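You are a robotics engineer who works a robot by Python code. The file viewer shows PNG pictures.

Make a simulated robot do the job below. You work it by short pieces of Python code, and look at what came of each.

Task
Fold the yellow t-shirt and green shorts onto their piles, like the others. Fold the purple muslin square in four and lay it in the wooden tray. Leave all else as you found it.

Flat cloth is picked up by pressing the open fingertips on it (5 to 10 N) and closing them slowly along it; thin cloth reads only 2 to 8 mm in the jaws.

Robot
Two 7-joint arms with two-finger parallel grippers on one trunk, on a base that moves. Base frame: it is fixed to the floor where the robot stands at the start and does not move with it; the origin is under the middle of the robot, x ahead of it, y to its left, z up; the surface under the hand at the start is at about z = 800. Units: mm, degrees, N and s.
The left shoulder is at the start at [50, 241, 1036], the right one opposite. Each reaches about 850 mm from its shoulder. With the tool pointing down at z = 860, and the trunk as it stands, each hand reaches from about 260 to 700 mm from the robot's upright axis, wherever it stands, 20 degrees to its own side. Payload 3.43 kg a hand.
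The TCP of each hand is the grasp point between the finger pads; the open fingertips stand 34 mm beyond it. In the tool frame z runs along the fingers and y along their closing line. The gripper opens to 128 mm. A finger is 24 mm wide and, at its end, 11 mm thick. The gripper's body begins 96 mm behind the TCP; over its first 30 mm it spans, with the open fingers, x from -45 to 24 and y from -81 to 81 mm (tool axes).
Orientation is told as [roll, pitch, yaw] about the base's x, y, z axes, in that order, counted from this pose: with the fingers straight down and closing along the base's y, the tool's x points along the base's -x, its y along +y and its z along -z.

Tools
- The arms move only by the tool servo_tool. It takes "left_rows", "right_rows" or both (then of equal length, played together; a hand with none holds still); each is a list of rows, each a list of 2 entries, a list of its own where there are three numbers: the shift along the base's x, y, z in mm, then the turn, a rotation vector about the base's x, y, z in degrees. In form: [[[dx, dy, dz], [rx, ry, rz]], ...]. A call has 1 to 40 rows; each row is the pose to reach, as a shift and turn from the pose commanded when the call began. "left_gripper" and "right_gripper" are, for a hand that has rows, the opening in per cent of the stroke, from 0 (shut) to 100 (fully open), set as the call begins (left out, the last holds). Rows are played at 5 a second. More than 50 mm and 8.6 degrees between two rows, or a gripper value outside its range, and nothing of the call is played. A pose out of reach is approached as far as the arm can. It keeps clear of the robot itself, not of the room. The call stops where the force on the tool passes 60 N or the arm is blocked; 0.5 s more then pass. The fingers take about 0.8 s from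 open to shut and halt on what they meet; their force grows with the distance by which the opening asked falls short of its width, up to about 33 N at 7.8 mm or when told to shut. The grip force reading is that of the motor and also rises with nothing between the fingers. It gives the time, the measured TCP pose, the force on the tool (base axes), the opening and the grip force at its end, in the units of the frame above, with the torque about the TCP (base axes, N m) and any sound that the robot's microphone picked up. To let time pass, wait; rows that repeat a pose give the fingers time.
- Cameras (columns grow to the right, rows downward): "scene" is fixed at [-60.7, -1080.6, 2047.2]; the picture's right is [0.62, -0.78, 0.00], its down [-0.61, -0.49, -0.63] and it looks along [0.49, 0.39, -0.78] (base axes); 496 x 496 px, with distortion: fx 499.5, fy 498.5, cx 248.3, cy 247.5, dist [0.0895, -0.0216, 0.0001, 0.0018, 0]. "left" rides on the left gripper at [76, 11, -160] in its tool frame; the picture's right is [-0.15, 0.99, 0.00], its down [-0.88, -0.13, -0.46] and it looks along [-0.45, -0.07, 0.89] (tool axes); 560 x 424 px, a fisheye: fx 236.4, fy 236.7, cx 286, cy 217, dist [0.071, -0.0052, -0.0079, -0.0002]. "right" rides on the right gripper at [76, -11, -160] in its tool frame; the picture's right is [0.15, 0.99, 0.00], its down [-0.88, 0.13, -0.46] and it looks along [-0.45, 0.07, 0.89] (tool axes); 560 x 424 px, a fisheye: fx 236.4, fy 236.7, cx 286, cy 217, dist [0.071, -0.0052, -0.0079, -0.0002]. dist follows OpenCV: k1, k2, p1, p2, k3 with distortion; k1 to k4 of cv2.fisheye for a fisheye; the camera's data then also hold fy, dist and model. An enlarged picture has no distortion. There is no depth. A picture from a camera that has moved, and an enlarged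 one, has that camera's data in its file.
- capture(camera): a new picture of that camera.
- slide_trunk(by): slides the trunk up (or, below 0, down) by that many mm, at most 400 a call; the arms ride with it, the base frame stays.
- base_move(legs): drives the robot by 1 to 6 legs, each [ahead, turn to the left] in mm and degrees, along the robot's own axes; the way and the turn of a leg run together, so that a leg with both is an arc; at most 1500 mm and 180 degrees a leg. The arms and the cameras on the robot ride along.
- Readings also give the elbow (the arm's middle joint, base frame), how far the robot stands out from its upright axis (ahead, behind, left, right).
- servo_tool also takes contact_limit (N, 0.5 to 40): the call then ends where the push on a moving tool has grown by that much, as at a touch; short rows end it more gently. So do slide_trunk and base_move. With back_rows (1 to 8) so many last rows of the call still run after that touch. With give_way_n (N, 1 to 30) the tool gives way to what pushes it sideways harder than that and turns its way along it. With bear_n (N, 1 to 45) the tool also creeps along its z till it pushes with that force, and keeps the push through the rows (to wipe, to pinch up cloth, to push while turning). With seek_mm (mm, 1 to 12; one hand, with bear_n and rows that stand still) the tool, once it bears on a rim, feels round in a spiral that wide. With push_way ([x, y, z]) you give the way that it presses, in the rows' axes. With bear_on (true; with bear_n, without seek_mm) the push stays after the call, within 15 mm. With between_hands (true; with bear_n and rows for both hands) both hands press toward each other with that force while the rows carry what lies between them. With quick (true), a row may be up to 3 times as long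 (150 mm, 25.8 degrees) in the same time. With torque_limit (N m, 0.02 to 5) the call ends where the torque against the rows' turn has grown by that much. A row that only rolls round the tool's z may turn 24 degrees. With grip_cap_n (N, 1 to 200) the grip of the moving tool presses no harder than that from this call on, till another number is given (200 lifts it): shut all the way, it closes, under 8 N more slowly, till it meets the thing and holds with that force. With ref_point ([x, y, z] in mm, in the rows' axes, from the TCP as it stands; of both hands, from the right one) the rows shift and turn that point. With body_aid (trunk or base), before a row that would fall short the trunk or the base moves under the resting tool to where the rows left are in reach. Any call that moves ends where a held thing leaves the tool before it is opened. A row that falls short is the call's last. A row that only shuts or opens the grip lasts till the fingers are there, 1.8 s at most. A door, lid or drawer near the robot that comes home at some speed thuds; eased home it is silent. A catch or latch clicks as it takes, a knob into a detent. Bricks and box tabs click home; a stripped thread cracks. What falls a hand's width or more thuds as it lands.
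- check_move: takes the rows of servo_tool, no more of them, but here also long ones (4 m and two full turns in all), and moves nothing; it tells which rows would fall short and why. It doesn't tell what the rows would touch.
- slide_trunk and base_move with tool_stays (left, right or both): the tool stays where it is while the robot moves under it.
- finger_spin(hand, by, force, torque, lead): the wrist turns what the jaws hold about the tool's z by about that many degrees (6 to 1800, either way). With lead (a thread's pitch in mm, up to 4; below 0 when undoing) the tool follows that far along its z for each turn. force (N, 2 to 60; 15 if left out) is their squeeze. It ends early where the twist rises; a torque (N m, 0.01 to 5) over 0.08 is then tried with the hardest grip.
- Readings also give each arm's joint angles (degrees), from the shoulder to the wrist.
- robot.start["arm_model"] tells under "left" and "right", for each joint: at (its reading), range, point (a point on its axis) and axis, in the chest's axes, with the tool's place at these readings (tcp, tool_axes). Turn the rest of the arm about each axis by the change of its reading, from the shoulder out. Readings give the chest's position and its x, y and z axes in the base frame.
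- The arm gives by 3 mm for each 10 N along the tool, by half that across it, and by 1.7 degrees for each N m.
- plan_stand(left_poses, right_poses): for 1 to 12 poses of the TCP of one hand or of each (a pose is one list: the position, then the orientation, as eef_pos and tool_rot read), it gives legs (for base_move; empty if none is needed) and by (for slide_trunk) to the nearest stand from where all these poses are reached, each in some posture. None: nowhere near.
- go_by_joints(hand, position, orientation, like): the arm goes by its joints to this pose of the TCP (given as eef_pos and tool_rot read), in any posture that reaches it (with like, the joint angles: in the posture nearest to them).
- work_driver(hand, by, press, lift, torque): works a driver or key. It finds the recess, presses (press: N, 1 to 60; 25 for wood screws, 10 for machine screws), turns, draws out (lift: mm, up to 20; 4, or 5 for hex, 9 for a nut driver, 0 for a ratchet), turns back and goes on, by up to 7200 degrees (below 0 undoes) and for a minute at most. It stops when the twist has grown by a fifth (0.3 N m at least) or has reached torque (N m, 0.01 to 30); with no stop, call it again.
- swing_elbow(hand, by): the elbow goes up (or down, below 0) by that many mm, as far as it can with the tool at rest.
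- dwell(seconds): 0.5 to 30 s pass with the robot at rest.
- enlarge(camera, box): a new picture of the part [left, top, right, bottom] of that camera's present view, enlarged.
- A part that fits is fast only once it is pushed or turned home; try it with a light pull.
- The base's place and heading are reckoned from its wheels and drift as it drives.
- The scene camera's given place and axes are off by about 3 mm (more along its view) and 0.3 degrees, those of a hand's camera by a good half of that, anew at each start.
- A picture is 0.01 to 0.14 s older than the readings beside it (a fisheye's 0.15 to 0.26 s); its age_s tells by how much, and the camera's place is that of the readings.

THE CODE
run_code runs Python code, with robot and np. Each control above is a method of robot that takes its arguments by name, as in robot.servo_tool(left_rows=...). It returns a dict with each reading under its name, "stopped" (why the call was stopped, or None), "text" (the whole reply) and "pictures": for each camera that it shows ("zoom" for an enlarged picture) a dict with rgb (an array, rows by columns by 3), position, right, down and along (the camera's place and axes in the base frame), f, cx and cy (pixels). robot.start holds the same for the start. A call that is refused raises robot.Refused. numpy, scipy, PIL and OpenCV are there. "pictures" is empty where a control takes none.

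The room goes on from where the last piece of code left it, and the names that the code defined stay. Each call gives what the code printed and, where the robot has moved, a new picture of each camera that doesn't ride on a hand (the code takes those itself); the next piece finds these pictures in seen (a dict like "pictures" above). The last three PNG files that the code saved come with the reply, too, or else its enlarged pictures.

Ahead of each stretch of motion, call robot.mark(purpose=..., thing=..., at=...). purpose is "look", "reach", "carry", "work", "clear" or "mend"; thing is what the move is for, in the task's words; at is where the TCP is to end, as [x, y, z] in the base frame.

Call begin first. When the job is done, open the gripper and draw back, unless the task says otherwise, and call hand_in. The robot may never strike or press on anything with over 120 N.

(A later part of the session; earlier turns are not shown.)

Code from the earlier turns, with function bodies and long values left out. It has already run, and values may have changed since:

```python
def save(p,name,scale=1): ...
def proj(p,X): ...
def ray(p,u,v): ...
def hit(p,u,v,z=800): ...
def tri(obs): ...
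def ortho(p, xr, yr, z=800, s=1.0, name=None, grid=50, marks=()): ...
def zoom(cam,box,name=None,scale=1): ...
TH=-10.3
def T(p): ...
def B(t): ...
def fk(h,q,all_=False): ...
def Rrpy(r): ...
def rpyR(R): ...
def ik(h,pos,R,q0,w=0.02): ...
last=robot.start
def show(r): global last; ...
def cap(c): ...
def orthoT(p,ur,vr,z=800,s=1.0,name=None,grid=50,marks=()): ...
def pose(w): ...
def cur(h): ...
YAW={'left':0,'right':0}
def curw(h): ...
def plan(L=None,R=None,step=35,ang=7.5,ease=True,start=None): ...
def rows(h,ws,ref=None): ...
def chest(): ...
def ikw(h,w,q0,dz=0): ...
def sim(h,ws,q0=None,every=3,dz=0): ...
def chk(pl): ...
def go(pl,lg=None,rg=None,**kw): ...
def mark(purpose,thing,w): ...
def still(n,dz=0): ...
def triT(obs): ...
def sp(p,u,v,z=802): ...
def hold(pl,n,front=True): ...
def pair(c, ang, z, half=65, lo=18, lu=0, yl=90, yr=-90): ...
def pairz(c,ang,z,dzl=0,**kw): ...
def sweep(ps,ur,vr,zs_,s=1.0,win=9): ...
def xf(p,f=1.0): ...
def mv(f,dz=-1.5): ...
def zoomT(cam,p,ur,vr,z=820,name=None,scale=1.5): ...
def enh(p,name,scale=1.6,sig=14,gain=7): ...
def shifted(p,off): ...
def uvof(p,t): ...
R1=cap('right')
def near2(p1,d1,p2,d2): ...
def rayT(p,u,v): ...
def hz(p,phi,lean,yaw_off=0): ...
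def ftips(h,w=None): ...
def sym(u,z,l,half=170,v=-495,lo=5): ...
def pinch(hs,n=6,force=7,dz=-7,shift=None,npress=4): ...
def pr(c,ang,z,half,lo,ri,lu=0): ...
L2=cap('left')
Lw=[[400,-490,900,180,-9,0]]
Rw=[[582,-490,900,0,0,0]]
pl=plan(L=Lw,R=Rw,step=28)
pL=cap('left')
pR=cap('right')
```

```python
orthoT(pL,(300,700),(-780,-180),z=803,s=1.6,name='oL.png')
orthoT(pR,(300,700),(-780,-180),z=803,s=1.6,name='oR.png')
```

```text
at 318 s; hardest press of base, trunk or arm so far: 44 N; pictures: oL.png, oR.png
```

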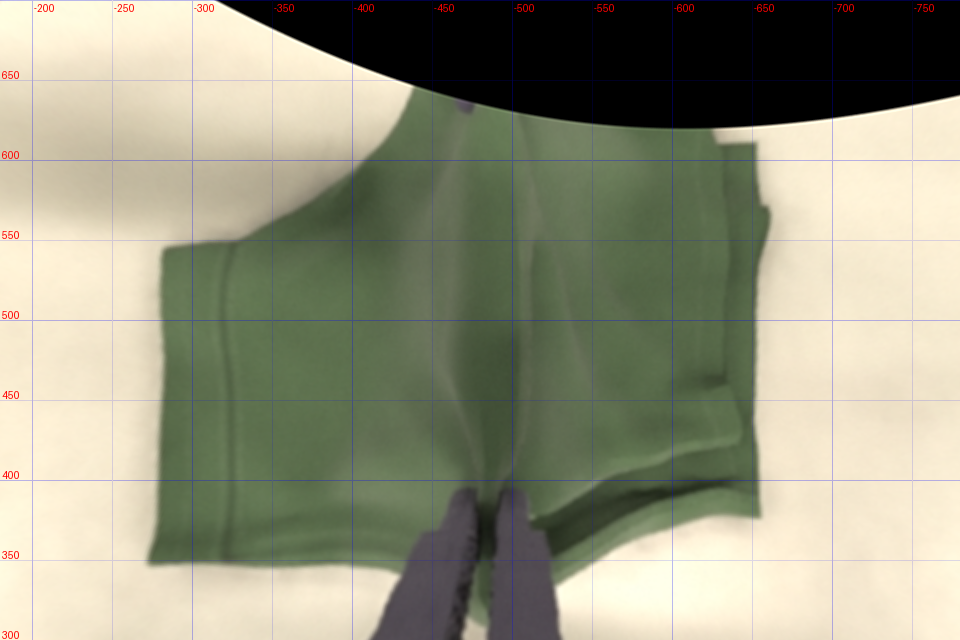

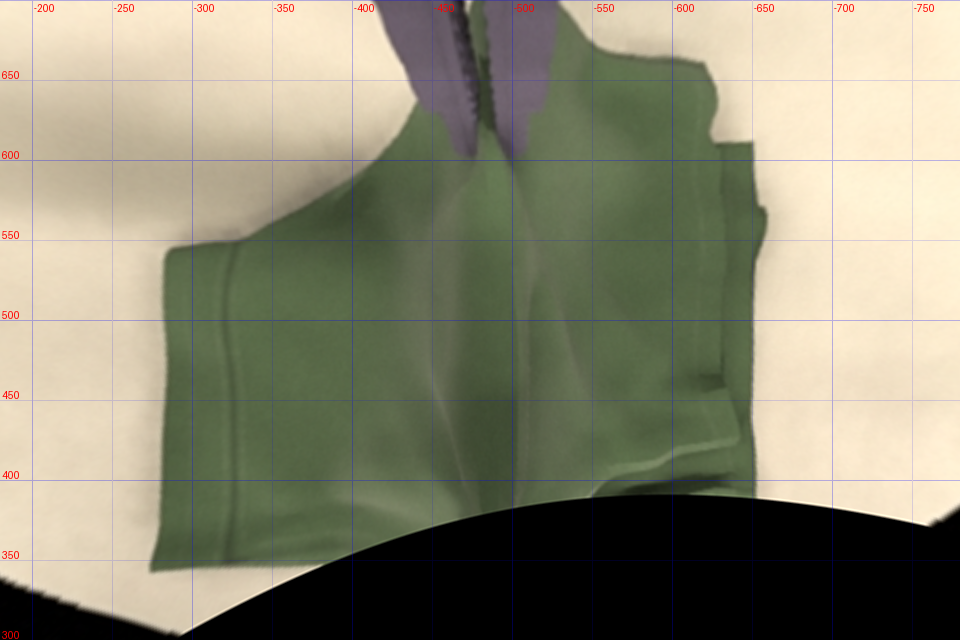

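```python
print([l for l in last['text'].split('\n') if 'stands out' in l or 'trunk' in l])
ws=[pr((491,-490),180,1000,91,9,0),pr((485,-488),174,1075,91,9,0,-4),pr((478,-490),135,1120,91,9,-4,-14),pr((475,-500),90,1125,91,9,-9,-25)]
pl=plan(L=[w[0] for w in ws],R=[w[1] for w in ws],step=32,ang=7)
sim('left',pl['left'],every=2); sim('right',pl['right'],every=2)
print(chk(pl))
```

```text
['trunk travel left (down, up): [-277.0, 124.0]', 'stands out: [600.0, 280.0, 370.0, 300.0]', 'hardest press of base, trunk or arm so far: 44 N']
l 0 [ 400 -490  912  180   -9    0] q [ 123   16 -108  114  -72   72   95] e0.0 elb [ 349 -201 1265] wr [ 358 -489 1179]
l 2 [ 400 -490  974  180   -9    0] q [ 128   17 -102  110  -65   79   90] e0.0 elb [ 333 -194 1287] wr [ 358 -490 1240]
l 4 [ 398 -487 1035  179  -10    0] q [132  18 -98 106 -60  86  86] e0.0 elb [ 316 -188 1306] wr [ 351 -486 1301]
l 6 [ 395 -471 1087  170  -14    2] q [137  22 -93 106 -59  90  76] e0.0 elb [ 297 -167 1318] wr [ 328 -464 1348]
l 8 [ 401 -450 1106  157  -17    4] q [136  28 -90 108 -61  92  62] e0.0 elb [ 290 -139 1311] wr [ 321 -434 1364]
l 10 [ 408 -433 1117  144  -19    5] q [135  32 -87 110 -63  94  48] e0.0 elb [ 287 -117 1301] wr [ 319 -408 1371]
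l 12 [ 417 -423 1121  131  -21    7] q [134  35 -85 111 -65  94  34] e0.0 elb [ 287 -104 1291] wr [ 321 -392 1371]
l 14 [ 431 -416 1123  118  -23    8] q [132  37 -84 111 -68  94  19] e0.0 elb [ 289  -96 1281] wr [ 328 -381 1370]
l 16 [ 449 -411 1124  105  -24    8] q [130  38 -83 110 -71  94   5] e0.0 elb [ 293  -92 1272] wr [ 340 -373 1368]
l 18 [ 470 -409 1125   93  -25    9] q [128  38 -83 108 -74  94 -10] e0.0 elb [ 299  -91 1265] wr [ 357 -368 1367]
l 19 [ 475 -409 1125   90  -25    9] q [127  38 -83 107 -74  94 -14] e0.0 elb [ 300  -92 1264] wr [ 361 -368 1366]
r 0 [ 582 -490  913    0    0    0] q [ 102   -7  -98   43  -75   92 -133] e0.0 elb [ 365 -695 1166] wr [ 584 -490 1183]
r 2 [ 582 -490  974    0    0    0] q [ 107  -10  -96   37  -73   99 -136] e0.0 elb [ 356 -680 1193] wr [ 583 -490 1244]
r 4 [ 580 -492 1035   -1   -1    0] q [ 113  -13  -94   28  -72  104 -139] e0.0 elb [ 342 -662 1220] wr [ 575 -492 1305]
r 6 [ 572 -503 1087  -10   -5    0] q [ 119   -8  -93   36  -71  105 -127] e0.0 elb [ 333 -687 1252] wr [ 547 -504 1356]
r 8 [ 562 -524 1106  -23   -8   -1] q [ 122   -1  -92   48  -69  103 -109] e0.0 elb [ 328 -728 1268] wr [ 526 -529 1374]
r 10 [ 551 -544 1117  -36  -10   -2] q [124   6 -92  58 -68 101 -93] e0.0 elb [ 320 -765 1278] wr [ 506 -553 1383]
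r 12 [ 537 -559 1121  -49  -12   -3] q [126  13 -93  68 -67  98 -76] e0.0 elb [ 309 -800 1285] wr [ 480 -574 1384]
r 14 [ 521 -571 1123  -62  -16   -5] q [128  20 -93  79 -67  94 -59] e0.0 elb [ 293 -834 1290] wr [ 448 -593 1382]
r 16 [ 502 -582 1124  -75  -20   -7] q [131  26 -93  90 -67  89 -42] e0.0 elb [ 274 -866 1293] wr [ 411 -612 1377]
r 18 [ 480 -590 1125  -87  -24   -9] q [134  32 -94 101 -68  85 -25] e0.0 elb [ 252 -895 1294] wr [ 371 -629 1369]
r 19 [ 475 -591 1125  -90  -25   -9] q [135  33 -94 103 -69  84 -21] e0.0 elb [ 247 -900 1294] wr [ 361 -632 1367]
check 20 every row is in reach
None
at 318 s; hardest press of base, trunk or arm so far: 44 N; pictures: scene
```

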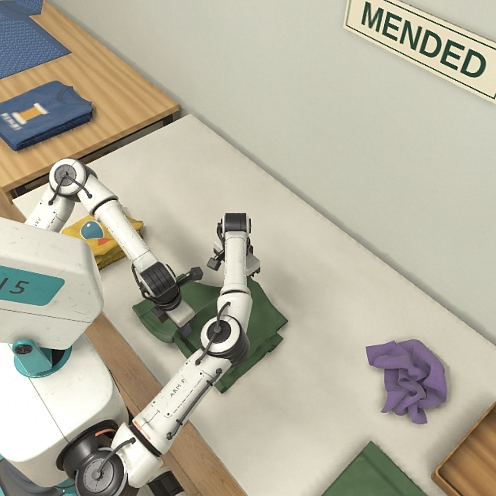

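```python
ws=[pr((487,-500),180,1000,91,8,0,-4),pr((482,-506),174,1075,91,7,0,-8),pr((480,-512),135,1122,91,8,-4,-16),pr((480,-519),87,1130,91,9,-9,-25)]
pl=plan(L=[w[0] for w in ws],R=[w[1] for w in ws],step=32,ang=7)
q=sim('right',pl['right'][:8],every=2)
chk(pl)
mark('carry','green shorts',ws[-1][0])
r=go(pl)
pL=cap('left'); pR=cap('right'); save(pL,'l.png',1.5); save(pR,'r.png',1.5)
z_=zoom('scene',[90,170,330,410],'z.png',1.5)
```

```text
r 0 [ 582 -491  913    0    0    0] q [ 102   -6  -98   45  -75   92 -132] e0.0 elb [ 365 -700 1167] wr [ 581 -491 1183]
r 2 [ 579 -497  975    0   -3    0] q [ 108   -4  -96   48  -74   95 -131] e0.0 elb [ 357 -709 1201] wr [ 566 -497 1244]
r 4 [ 576 -506 1037   -1   -6    0] q [ 115   -3  -94   48  -73   99 -130] e0.0 elb [ 346 -715 1232] wr [ 549 -506 1305]
r 6 [ 569 -525 1089  -11   -9    0] q [ 120    1  -92   51  -72  101 -120] e0.0 elb [ 332 -735 1260] wr [ 526 -526 1355]
r 7 [ 565 -537 1100  -18  -10   -1] q [ 122    4  -92   55  -71  101 -113] e0.0 elb [ 328 -751 1268] wr [ 518 -540 1366]
check 20 every row is in reach
t=322.6 stop=None
 l T[ 470.8 -422.8 1160. ] rot[-25.3   7.5  75.1] F[ 1.1 -0.2 -1. ] w=7.8 g=9.6 q[126.  34. -82. 103. -75.  94. -16.]
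 r T[ 460.9 -614.7 1158.9] rot[  25.3    9.7 -101. ] F[1.4 2.2 0.1] w=6.6 g=17.8 q[135.  36. -94. 104. -69.  85. -20.]
 base T[  25. -496.    0.] hd -2.9 chest [ -63. -490. 1106.] left joints allow a turn about the tool's z of: [150.0, -210.0] | right joints allow a turn about the tool's z of: [210.0, -150.0] | hardest press of base, trunk or arm so far: 44 N | stops so far: 2
at 323 s; hardest press of base, trunk or arm so far: 44 N; pictures: scene, l.png, r.png, z.png
```

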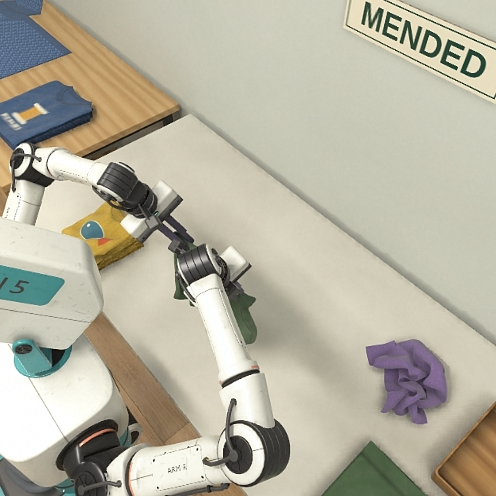

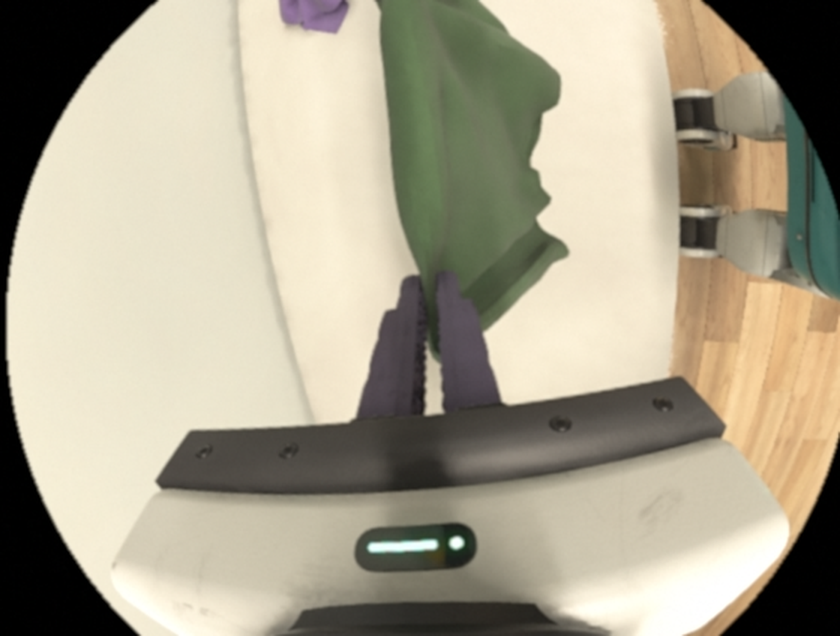

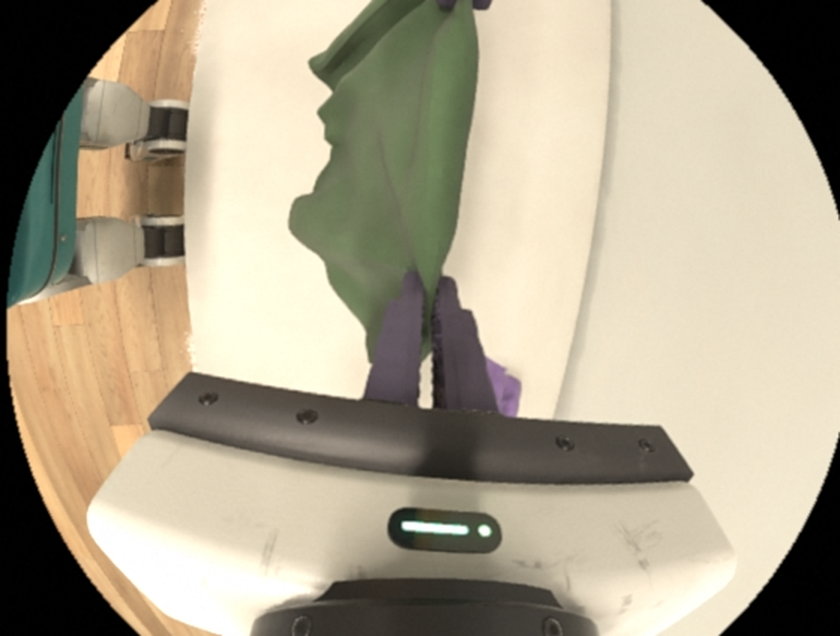

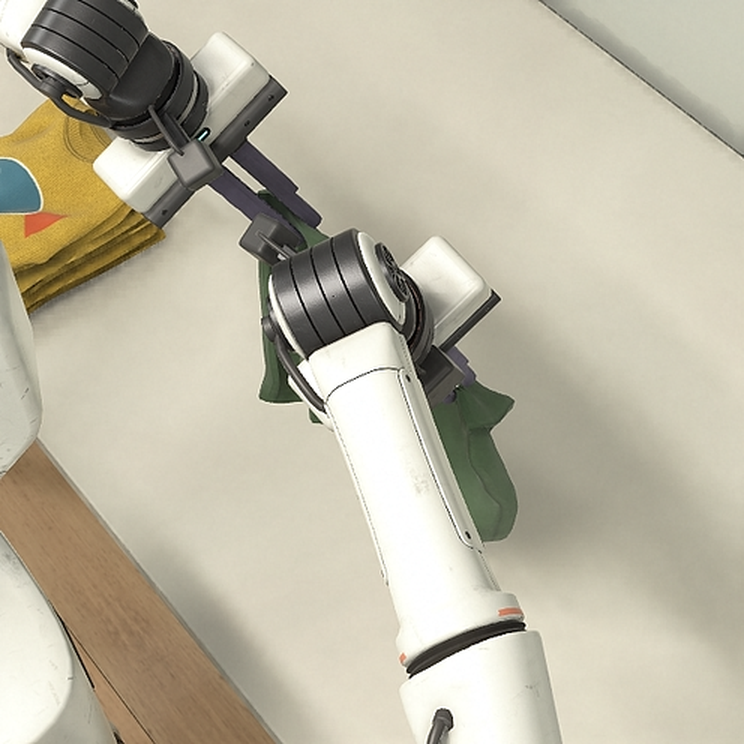

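```python
print(curw('left').round(),curw('right').round(), last['time'])
# ray of the black frame seen earlier by the left camera
def campose(h,w):
    p,R=pose(w)
    if h=='left': o=[76,11,-160]; a=[[-0.15,0.99,0],[-0.88,-0.13,-0.46],[-0.45,-0.07,0.89]]
    else: o=[76,-11,-160]; a=[[0.15,0.99,0],[-0.88,0.13,-0.46],[-0.45,0.07,0.89]]
    q=dict(pL if h=='left' else pR); q['position']=p+R@np.array(o,float)
    for kk,v in zip(('right','down','along'),a): v=np.array(v,float); q[kk]=R@(v/np.linalg.norm(v))
    return q
q=campose('left',[368,-420,935,160.2,-3.6,-0.3])
for px in [(765,388),(830,450),(790,490)]:
    print(px,[T(hit(q,px[0]/1.5,px[1]/1.5,z)).round() for z in (0,200,400)])
names=[n for n,v in globals().items() if isinstance(v,dict) and 'rgb' in v]
for n in names:
    v=globals()[n]; print(n,v['rgb'].shape,T(v['position']).round(),T(v['along']).round(2))
orthoT(pR,(-900,500),(-2000,0),z=0,s=0.5,name='oR.png',grid=200)
```

```text
[ 485. -428. 1130.   87.  -25.    9.] [ 476. -610. 1129.  -93.  -26.   -9.] 322.6
(765, 388) [array([-1087., -1520.,     0.]), array([ -821., -1332.,   200.]), array([ -554., -1144.,   400.])]
(830, 450) [array([-2280., -2357.,     0.]), array([-1803., -2021.,   200.]), array([-1326., -1686.,   400.])]
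(790, 490) [array([-2449., -1951.,     0.]), array([-1942., -1687.,   200.]), array([-1435., -1423.,   400.])]
z1 (560, 560, 3) [ 348. -309. 1175.] [ 0.43  0.14 -0.89]
z2 (560, 560, 3) [ 347.  118. 1168.] [ 0.46  0.01 -0.89]
z3 (496, 496, 3) [  133. -1074.  2047.] [ 0.41  0.47 -0.78]
z4 (496, 496, 3) [  133. -1074.  2047.] [ 0.41  0.47 -0.78]
z5 (496, 496, 3) [  133. -1074.  2047.] [ 0.41  0.47 -0.78]
z6 (496, 496, 3) [  133. -1074.  2047.] [ 0.41  0.47 -0.78]
z7 (496, 496, 3) [  133. -1074.  2047.] [ 0.41  0.47 -0.78]
z8 (560, 560, 3) [ 347.  118. 1168.] [ 0.46  0.01 -0.89]
z9 (496, 496, 3) [  133. -1074.  2047.] [ 0.41  0.47 -0.78]
S (496, 496, 3) [  133. -1074.  2047.] [ 0.41  0.47 -0.78]
za (496, 496, 3) [  133. -1074.  2047.] [ 0.41  0.47 -0.78]
zb (560, 560, 3) [ 348. -309. 1175.] [ 0.43  0.14 -0.89]
q (424, 560, 3) [ 423. -457. 1133.] [-0.34  0.22 -0.91]
L1 (424, 560, 3) [ 586. -148. 1250.] [ 0.13 -0.82 -0.56]
R1 (424, 560, 3) [ 562. -208. 1581.] [ 0.7  -0.07 -0.71]
S1 (496, 496, 3) [  133. -1074.  2047.] [ 0.41  0.47 -0.78]
zg (560, 560, 3) [ 445. -898. 1176.] [ 0.45  0.07 -0.89]
zg2 (560, 560, 3) [ 445. -898. 1176.] [ 0.45  0.07 -0.89]
zs (496, 496, 3) [  133. -1074.  2047.] [ 0.41  0.47 -0.78]
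zr (560, 560, 3) [ 563. -488.  899.] [ 0.94  0.02 -0.34]
zl (560, 560, 3) [ 620. -394. 1415.] [ 0.84  0.38 -0.39]
zs2 (496, 496, 3) [  133. -1074.  2047.] [ 0.41  0.47 -0.78]
z3b (496, 496, 3) [  133. -1074.  2047.] [ 0.41  0.47 -0.78]
zs0 (496, 496, 3) [  133. -1074.  2047.] [ 0.41  0.47 -0.78]
zl2 (560, 560, 3) [ 586. -148. 1250.] [ 0.13 -0.82 -0.56]
L2 (424, 560, 3) [ 423. -456. 1132.] [-0.34  0.22 -0.91]
zl3 (560, 560, 3) [ 575. -397. 1310.] [-0.52 -0.71 -0.48]
R2 (424, 560, 3) [ 497. -583. 1133.] [ 0.43 -0.09 -0.9 ]
ss (496, 496, 3) [   92. -1099.  2047.] [ 0.41  0.47 -0.78]
ps (496, 496, 3) [  133. -1074.  2047.] [ 0.41  0.47 -0.78]
pL (424, 560, 3) [ 387. -473. 1307.] [ 0.47  0.31 -0.83]
pR (424, 560, 3) [ 384. -562. 1309.] [ 0.44 -0.32 -0.84]
z_ (496, 496, 3) [  133. -1074.  2047.] [ 0.41  0.47 -0.78]
at 323 s; hardest press of base, trunk or arm so far: 44 N; pictures: oR.png
```

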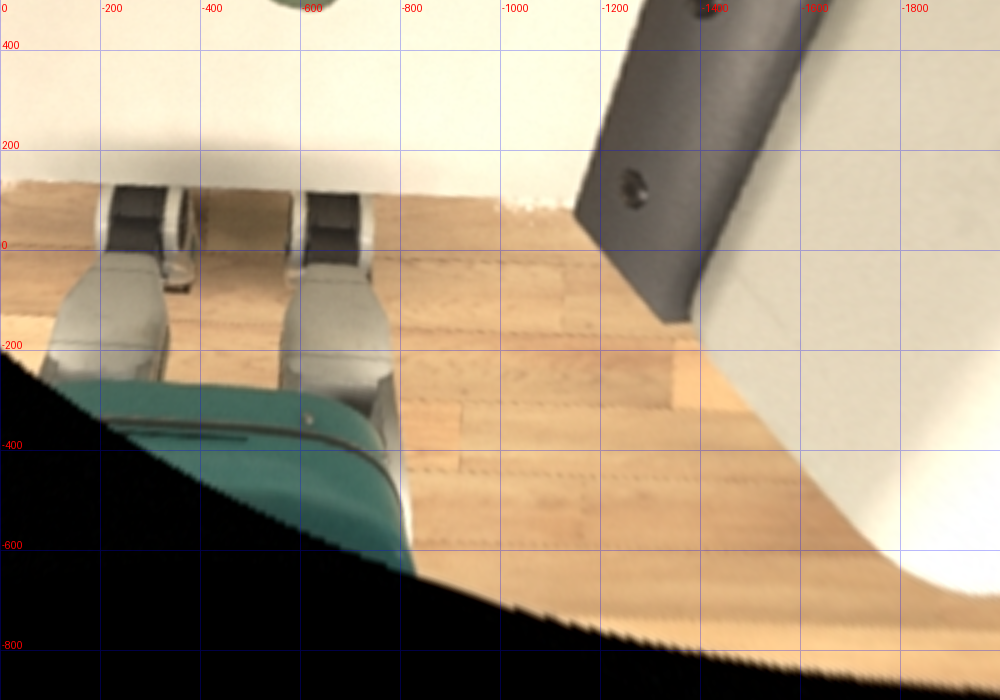

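```python
orthoT(L2,(-1300,500),(-2200,0),z=0,s=0.45,name='oL.png',grid=200)
save(R1,'r.png',1.5)
def drive_pred(legs,b=None):
    if b is None:
        bb=last['robot x, y, heading']; p=T([bb[0],bb[1],0])[:2]; h=np.radians(bb[2]-TH)
    else: p=np.array(b[:2],float); h=np.radians(b[2])
    out=[]
    for d,a in legs:
        a=np.radians(a)
        if abs(a)<1e-6: p=p+d*np.array([np.cos(h),np.sin(h)])
        else: p=p+d/a*np.array([np.sin(h+a)-np.sin(h),-np.cos(h+a)+np.cos(h)])
        h+=a; out.append([*p.round(),round(np.degrees(h),1)])
    return np.array(out)
print(drive_pred([[-130,80],[-490,0],[-60,-77.1]]))
```

```text
[[  -70.   -568.     77.1]
 [ -180.  -1045.     77.1]
 [ -223.  -1080.      0. ]]
at 323 s; hardest press of base, trunk or arm so far: 44 N; pictures: oL.png, r.png
```

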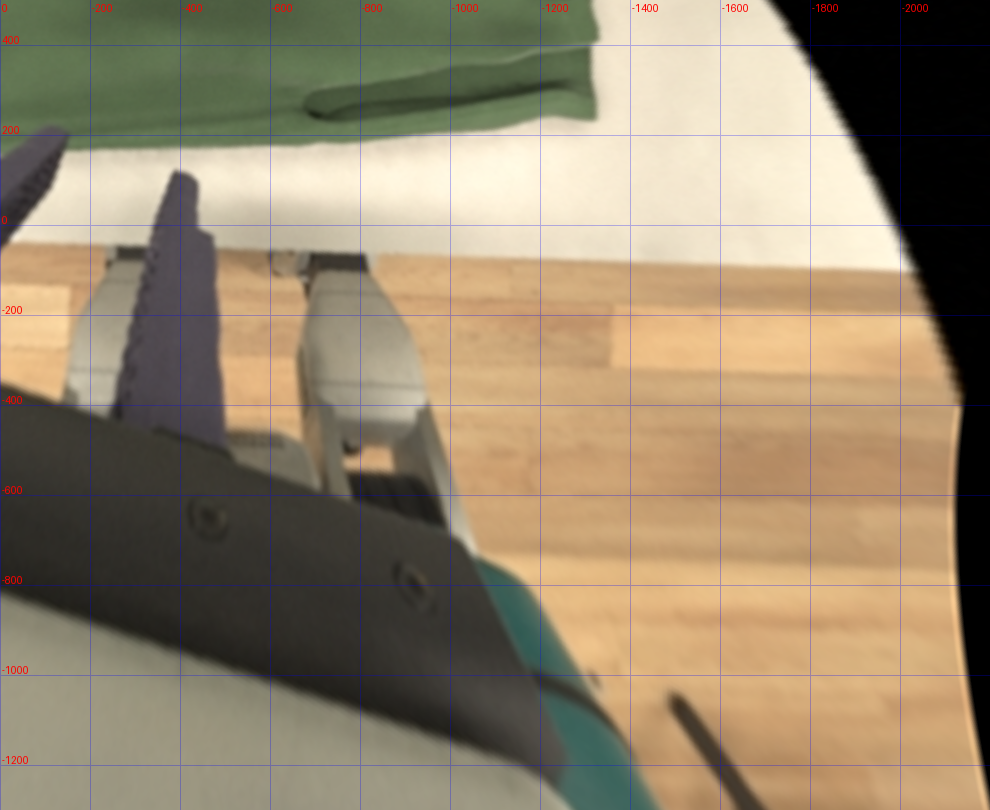

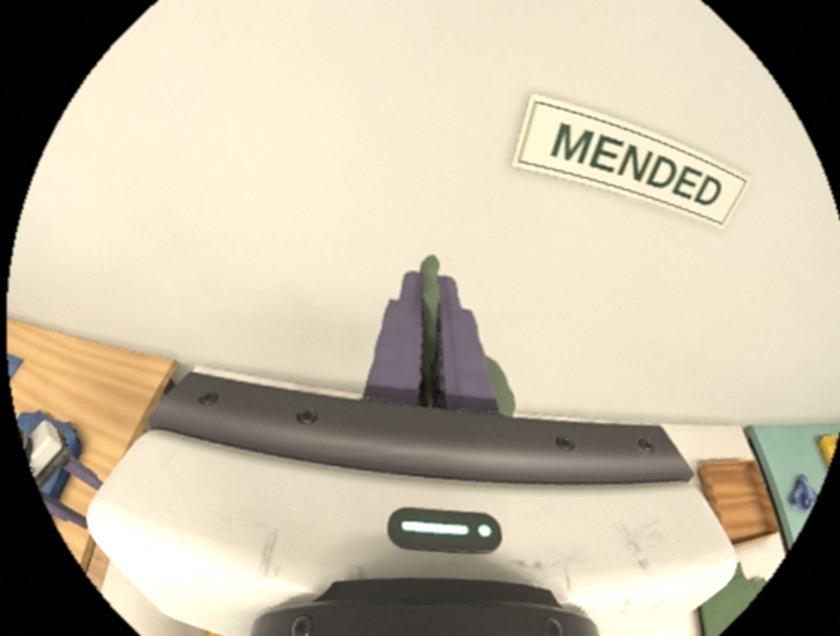

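```python
legs=[[-110,88],[-525,0],[-65,-85.1]]
print(drive_pred(legs))
mark('carry','green shorts',[325,-1040,1130,90,-25,9])
r=show(robot.base_move(legs=legs))
YAW['left']=90; YAW['right']=-90
pL=cap('left'); pR=cap('right'); ps=cap('scene'); save(pL,'l.png',1.5); save(pR,'r.png',1.5)
print(curw('left').round(),curw('right').round())
```

```text
[[  -50.   -561.     85.1]
 [  -94.  -1084.     85.1]
 [ -138.  -1124.      0. ]]
t=334.0 stop=None
 l T[  310.6 -1043.4  1159.9] rot[-25.2   7.4  76.8] F[0.1 0.4 0. ] w=7.4 g=8.7 q[127.  34. -84. 103. -75.  93. -17.]
 r T[  307.1 -1235.2  1159.1] rot[ 25.5  10.  -98.9] F[-0.9  1.9 -0.7] w=6.2 g=16.4 q[135.  36. -94. 104. -69.  84. -20.]
 base T[ -133. -1131.     0.] hd -1.1 chest [ -332. -1088.  1105.] hardest press of base, trunk or arm so far: 44 N | stops so far: 2
[  325. -1048.  1129.    89.   -25.     8.] [  322. -1230.  1129.   -91.   -25.   -10.]
at 334 s; hardest press of base, trunk or arm so far: 44 N; pictures: scene, l.png, r.png
```

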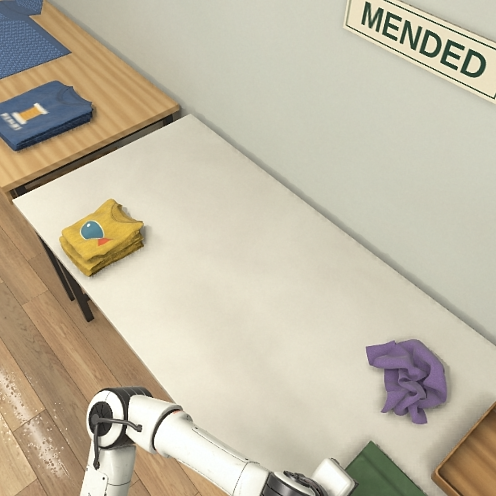

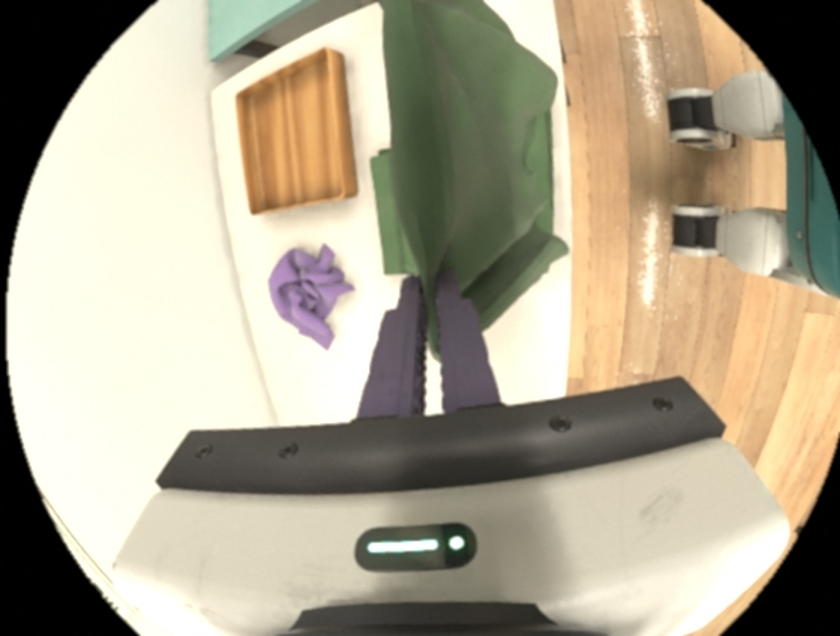

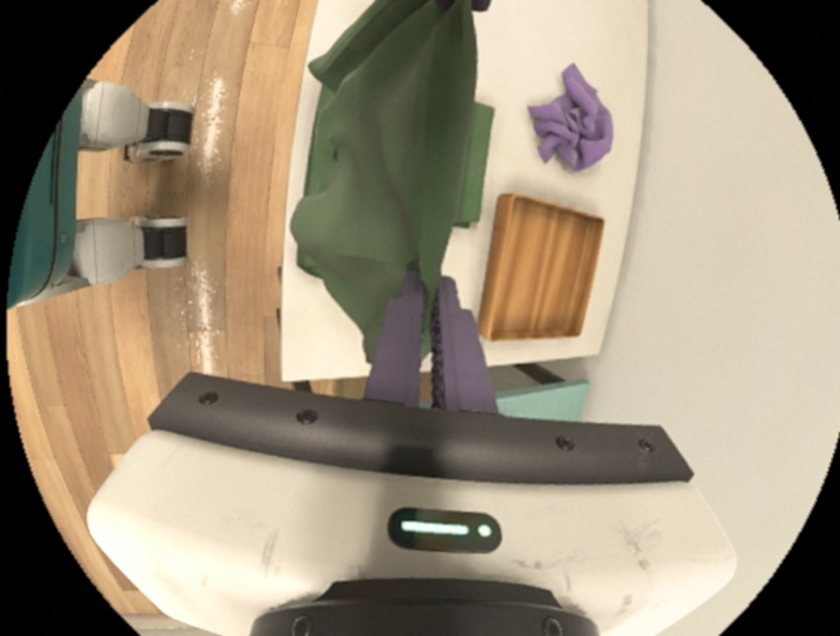

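```python
LA,RA,SA=pL,pR,ps
orthoT(pL,(220,1050),(-1550,-750),z=820,s=1.0,name='oL.png')
orthoT(pR,(220,1050),(-1550,-750),z=820,s=1.0,name='oR.png')
orthoT(ps,(220,1050),(-1550,-750),z=820,s=1.0,name='oS.png')
```

```text
at 334 s; hardest press of base, trunk or arm so far: 44 N; pictures: oL.png, oR.png, oS.png
```

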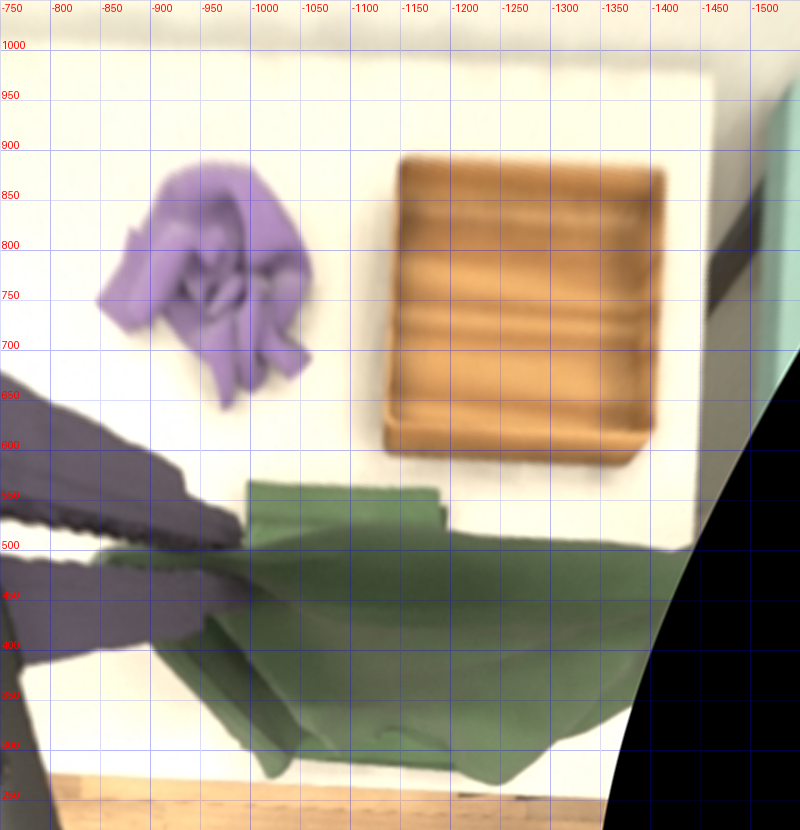

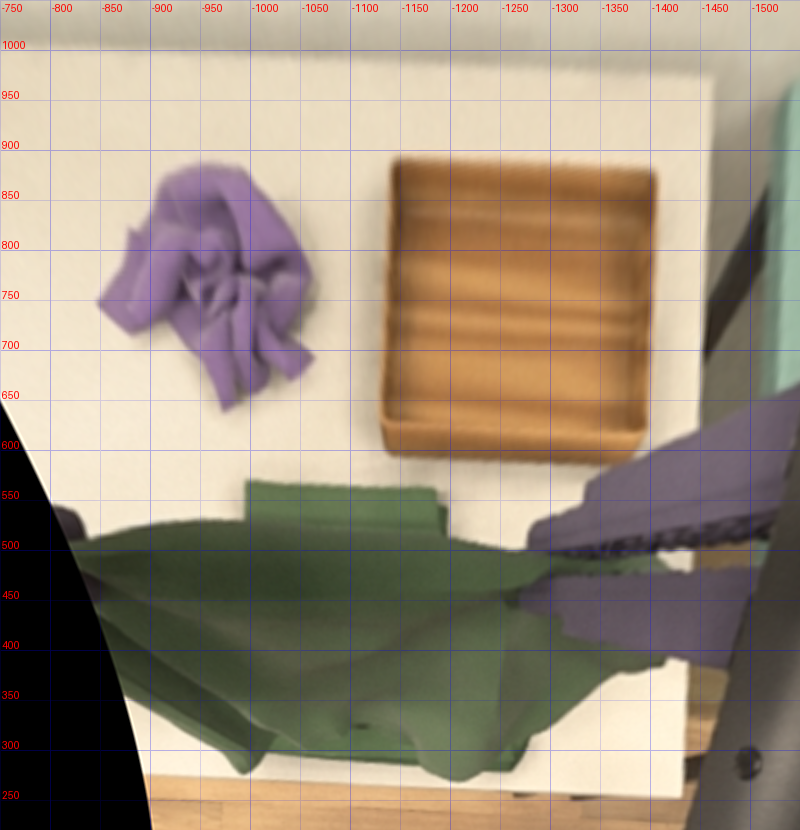

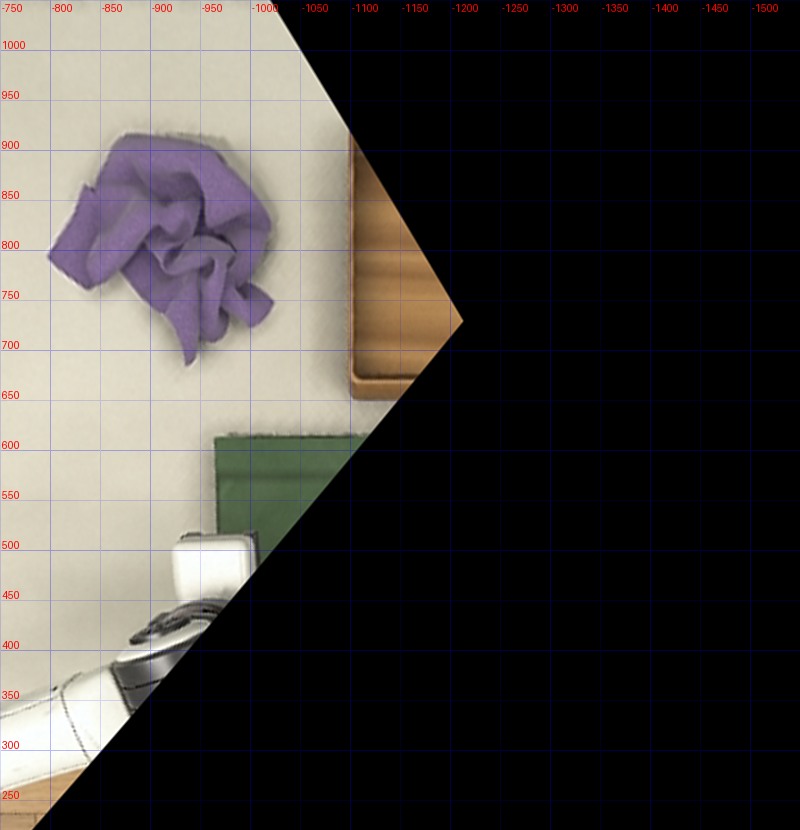

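```python
A=87.6
ws=[pr((480,-1137),A,1122,91,9,-9,-33),pr((578,-1134),A,1090,91,9,-9,-40)]
pl=plan(L=[w[0] for w in ws],R=[w[1] for w in ws],step=28,ang=7)
qL=sim('left',pl['left'],every=20); qR=sim('right',pl['right'],every=20)
w2=[pr((565,-1134),A,1055,91,9,-9,-40),pr((440,-1140),A,935,91,9,-9,-40),pr((316,-1146),A,832,91,9,-9,-36)]
pl2=plan(L=[w[0] for w in w2],R=[w[1] for w in w2],step=22,ang=7,start={'left':ws[-1][0],'right':ws[-1][1]})
sim('left',pl2['left'],qL,every=6); sim('right',pl2['right'],qR,every=6)
chk(pl)
mark('carry','green shorts',ws[-1][0])
r=go(pl)
pL=cap('left'); pR=cap('right'); ps=cap('scene'); save(pL,'l.png',1.5); save(pR,'r.png',1.5)
z_=zoom('scene',[316,316,496,496],'z.png',1.5)
```

```text
l 0 [  339 -1048  1129    89   -25     8] q [126  33 -84 101 -76  93 -19] e0.0 elb [ 141 -740 1268] wr [  224 -1010  1370]
l 10 [  582 -1043  1090    88   -40     9] q [112  20 -92  65 -96  70 -44] e0.0 elb [ 199 -805 1218] wr [  410 -1004  1295]
r 0 [  335 -1229  1129   -91   -26   -10] q [135  36 -94 102 -70  84 -21] e0.0 elb [  101 -1539  1289] wr [  218 -1274  1368]
r 10 [  574 -1225  1090   -92   -40    -9] q [ 118   19 -102   67  -88   64  -38] e0.0 elb [  179 -1461  1242] wr [  400 -1264  1293]
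l 0 [  578 -1043  1079    88   -40     9] q [112  21 -93  68 -97  69 -42] e0.0 elb [ 199 -799 1214] wr [  407 -1004  1283]
l 6 [  497 -1046   979    88   -40     9] q [ 107   33  -98   99 -110   66  -19] e0.0 elb [ 184 -742 1184] wr [  326 -1007  1183]
l 12 [  397 -1051   894    88   -39     9] q [ 102   37 -103  122 -126   70    3] e0.0 elb [ 178 -720 1153] wr [  228 -1012  1101]
l 17 [  320 -1055   832    88   -36     9] q [  95   36 -108  133 -135   76   15] e0.0 elb [ 185 -725 1121] wr [  163 -1016  1048]
r 0 [  571 -1225  1079   -92   -40    -9] q [ 118   20 -103   69  -89   63  -37] e0.0 elb [  178 -1466  1239] wr [  397 -1264  1281]
r 6 [  490 -1228   979   -92   -40    -9] q [ 116   32 -110  100 -106   58  -12] e0.0 elb [  161 -1522  1220] wr [  315 -1267  1181]
r 12 [  389 -1233   894   -92   -40    -9] q [ 111   38 -115  124 -125   62   11] e0.0 elb [  153 -1551  1191] wr [  218 -1272  1099]
r 17 [  312 -1237   832   -92   -36    -9] q [ 104   39 -119  136 -137   68   23] e0.0 elb [  159 -1555  1158] wr [  153 -1276  1046]
check 11 every row is in reach
t=338.6 stop=None
 l T[  559.6 -1038.5  1115.8] rot[-39.9   6.8  74.8] F[ 0.5  0.2 -0.8] w=7.4 g=8.7 q[112.  20. -92.  65. -96.  70. -44.]
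 r T[  552.2 -1230.1  1115.6] rot[ 40.4   9.7 -99.1] F[-1.2  1.  -0.3] w=6.2 g=16.4 q[ 118.   20. -101.   66.  -89.   64.  -39.]
 base T[ -133. -1131.     0.] hd -1.1 chest [ -332. -1088.  1105.] left joints allow a turn about the tool's z of: [120.0, -220.0] | right joints allow a turn about the tool's z of: [210.0, -130.0] | hardest press of base, trunk or arm so far: 44 N | stops so far: 2
at 339 s; hardest press of base, trunk or arm so far: 44 N; pictures: scene, l.png, r.png, z.png
```

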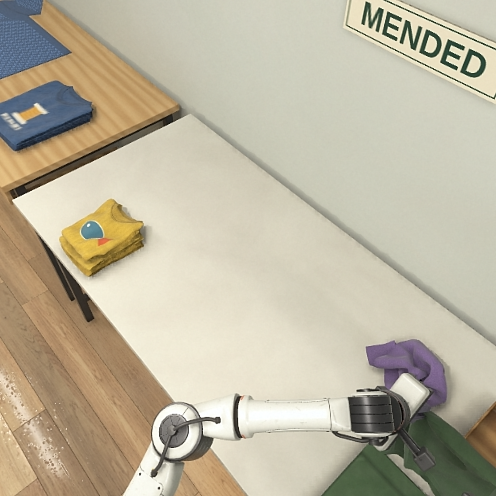

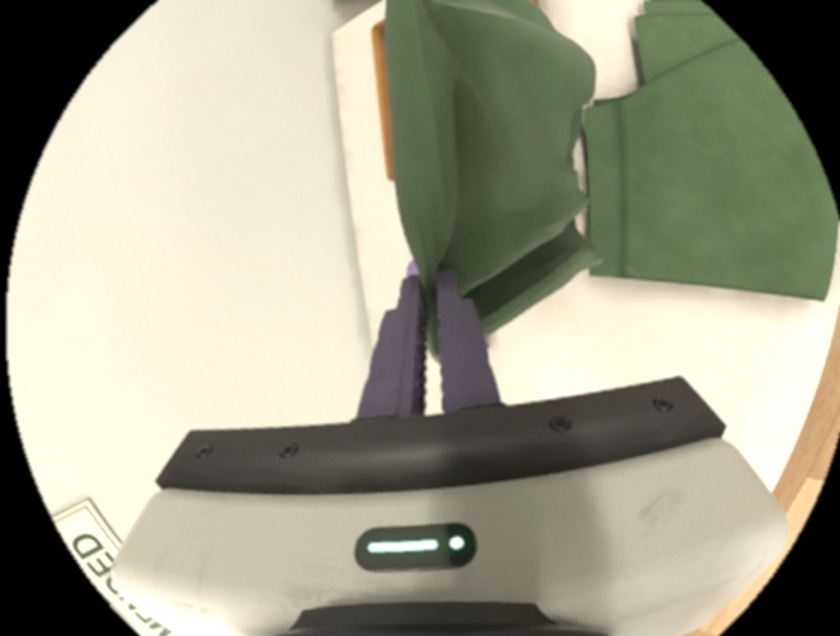

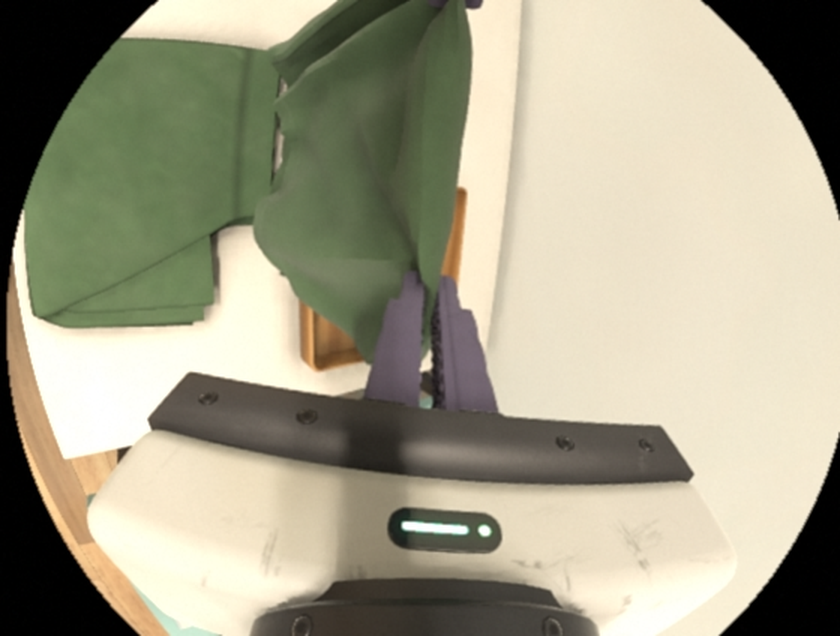

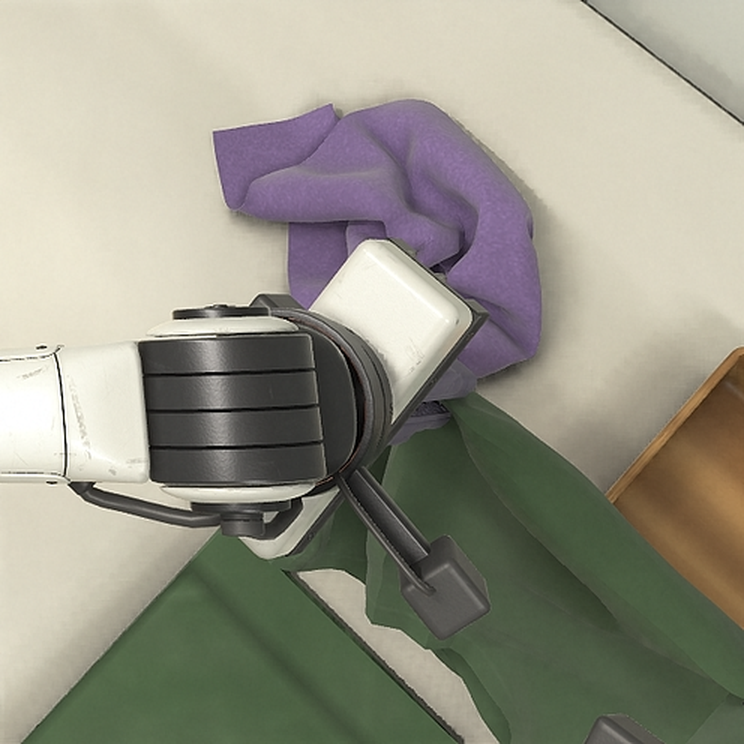

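```python
orthoT(pL,(220,700),(-1400,-900),z=820,s=1.5,name='oL0.png')
w2=[pr((562,-1134),A,1055,91,9,-9,-40),pr((440,-1140),A,938,91,9,-9,-40),pr((348,-1144),A,858,91,9,-9,-38)]
pl2=plan(L=[w[0] for w in w2],R=[w[1] for w in w2],step=20,ang=7)
mark('work','green shorts',w2[-1][0])
r=go(pl2)
pL=cap('left'); pR=cap('right'); ps=cap('scene'); save(pL,'l.png',1.5); save(pR,'r.png',1.5)
z_=zoom('scene',[296,346,446,496],'z.png',1.5)
```

```text
t=344.1 stop=None
 l T[  331.6 -1048.3   884.8] rot[-38.4   6.7  74.9] F[ 0.1 -0.6 -0.4] w=7.4 g=8.5 q[  98.   37. -106.  130. -132.   74.   11.]
 r T[  322.8 -1239.9   885.1] rot[ 38.5  10.  -99.4] F[1.  1.8 0.6] w=6.2 g=17.0 q[ 108.   38. -118.  132. -133.   65.   20.]
 base T[ -133. -1131.     0.] hd -1.1 chest [ -332. -1088.  1105.] left joints allow a turn about the tool's z of: [220.0, -210.0] | right joints allow a turn about the tool's z of: [210.0, -220.0] | hardest press of base, trunk or arm so far: 44 N | stops so far: 2
at 345 s; hardest press of base, trunk or arm so far: 44 N; pictures: scene, l.png, r.png, z.png
```

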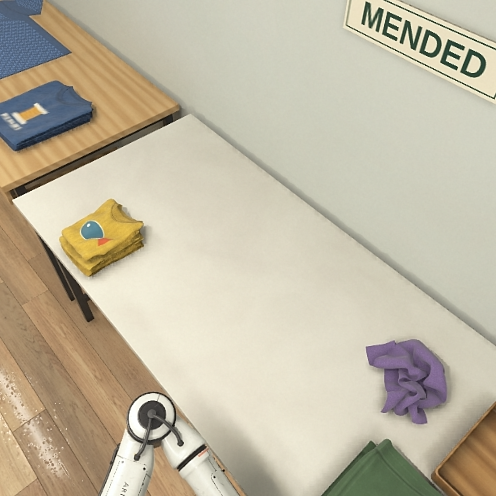

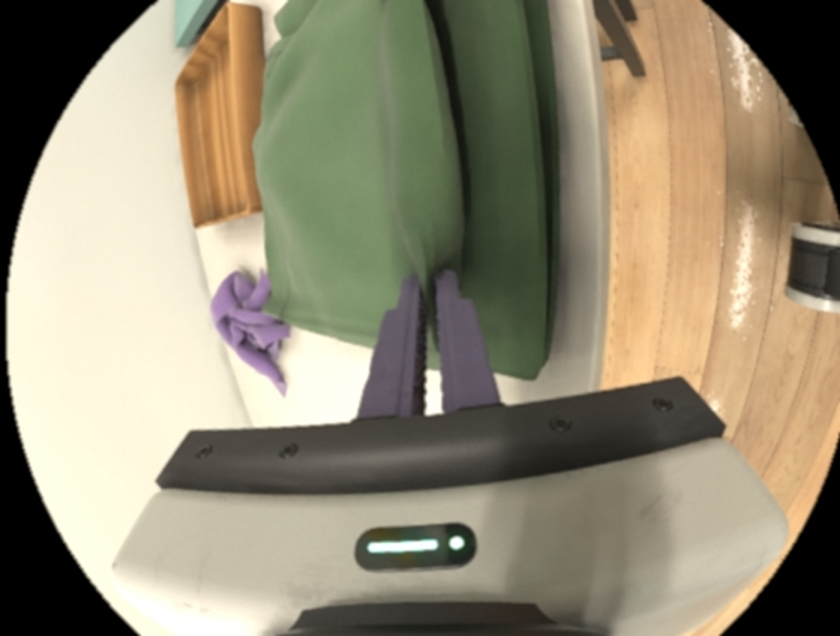

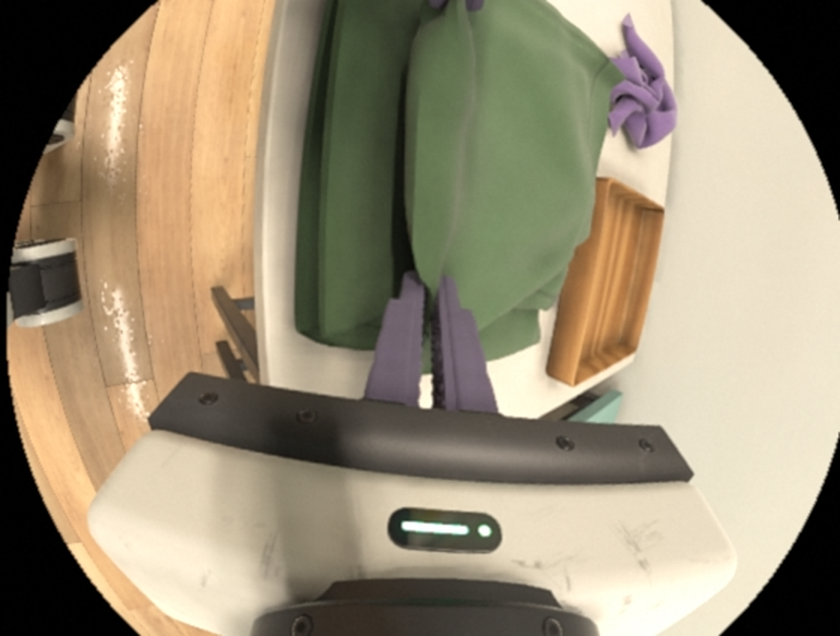

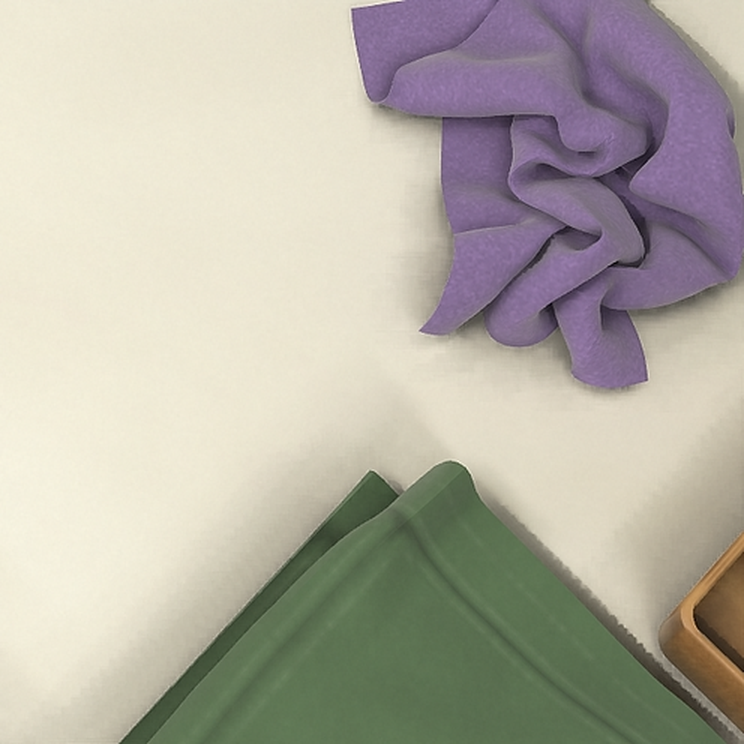

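```python
w3=[pr((326,-1141),A,843,91,9,-9,-37),pr((313,-1139),A,835,91,9,-9,-35)]
pl=plan(L=[w[0] for w in w3],R=[w[1] for w in w3],step=12,ang=7)
mark('work','green shorts',w3[-1][0])
r=go(pl)
if not r['stopped']:
    w4=[pr((308,-1139),A,843,92,9,-9,-34),pr((295,-1139),A,866,95,9,-9,-29),pr((310,-1139),A,930,110,8,-8,-22),pr((370,-1135),A,1000,125,6,-6,-18)]
    pl=hold(plan(L=[w[0] for w in w4],R=[w[1] for w in w4],step=22,ang=7),3)
    chk(pl)
    mark('clear','green shorts',w4[-1][0])
    r=go(pl,30,30)
pL=cap('left'); pR=cap('right'); ps=cap('scene'); save(pL,'l.png',1.5); save(pR,'r.png',1.5)
z_=zoom('scene',[296,346,446,496],'z.png',1.5)
```

```text
t=346.0 stop=None
 l T[  300.1 -1043.2   867.9] rot[-36.8   7.3  74.9] F[ 6.8 -0.3  9.4] w=8.2 g=10.9 q[  96.   38. -108.  135. -135.   75.   15.]
 r T[  290.9 -1234.6   866.3] rot[ 36.3  10.  -99.1] F[3.3 0.7 8.9] w=7.4 g=20.4 q[ 106.   37. -118.  136. -135.   68.   24.]
 base T[ -132. -1131.     0.] hd -1.1 chest [ -332. -1088.  1106.] left joints allow a turn about the tool's z of: [220.0, -210.0] | right joints allow a turn about the tool's z of: [210.0, -220.0] | hardest press of base, trunk or arm so far: 44 N | stops so far: 2
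check 14 every row is in reach
t=351.2 stop=None
 l T[  362.  -1006.3  1026.4] rot[-16.6   5.   76.8] F[ 0.5 -0.2  0.1] w=29.6 g=0.0 q[113.  38. -92. 103. -82.  86. -26.]
 r T[  352.5 -1263.6  1027.5] rot[  17.     6.6 -101.9] F[-0.2  1.2  0.9] w=30.0 g=0.0 q[ 122.   37. -103.  104.  -76.   78.  -23.]
 base T[ -133. -1131.     0.] hd -1.1 chest [ -332. -1088.  1104.] left joints allow a turn about the tool's z of: [140.0, -200.0] | right joints allow a turn about the tool's z of: [210.0, -150.0] | hardest press of base, trunk or arm so far: 44 N | stops so far: 2
at 351 s; hardest press of base, trunk or arm so far: 44 N; pictures: scene, l.png, r.png, z.png
```

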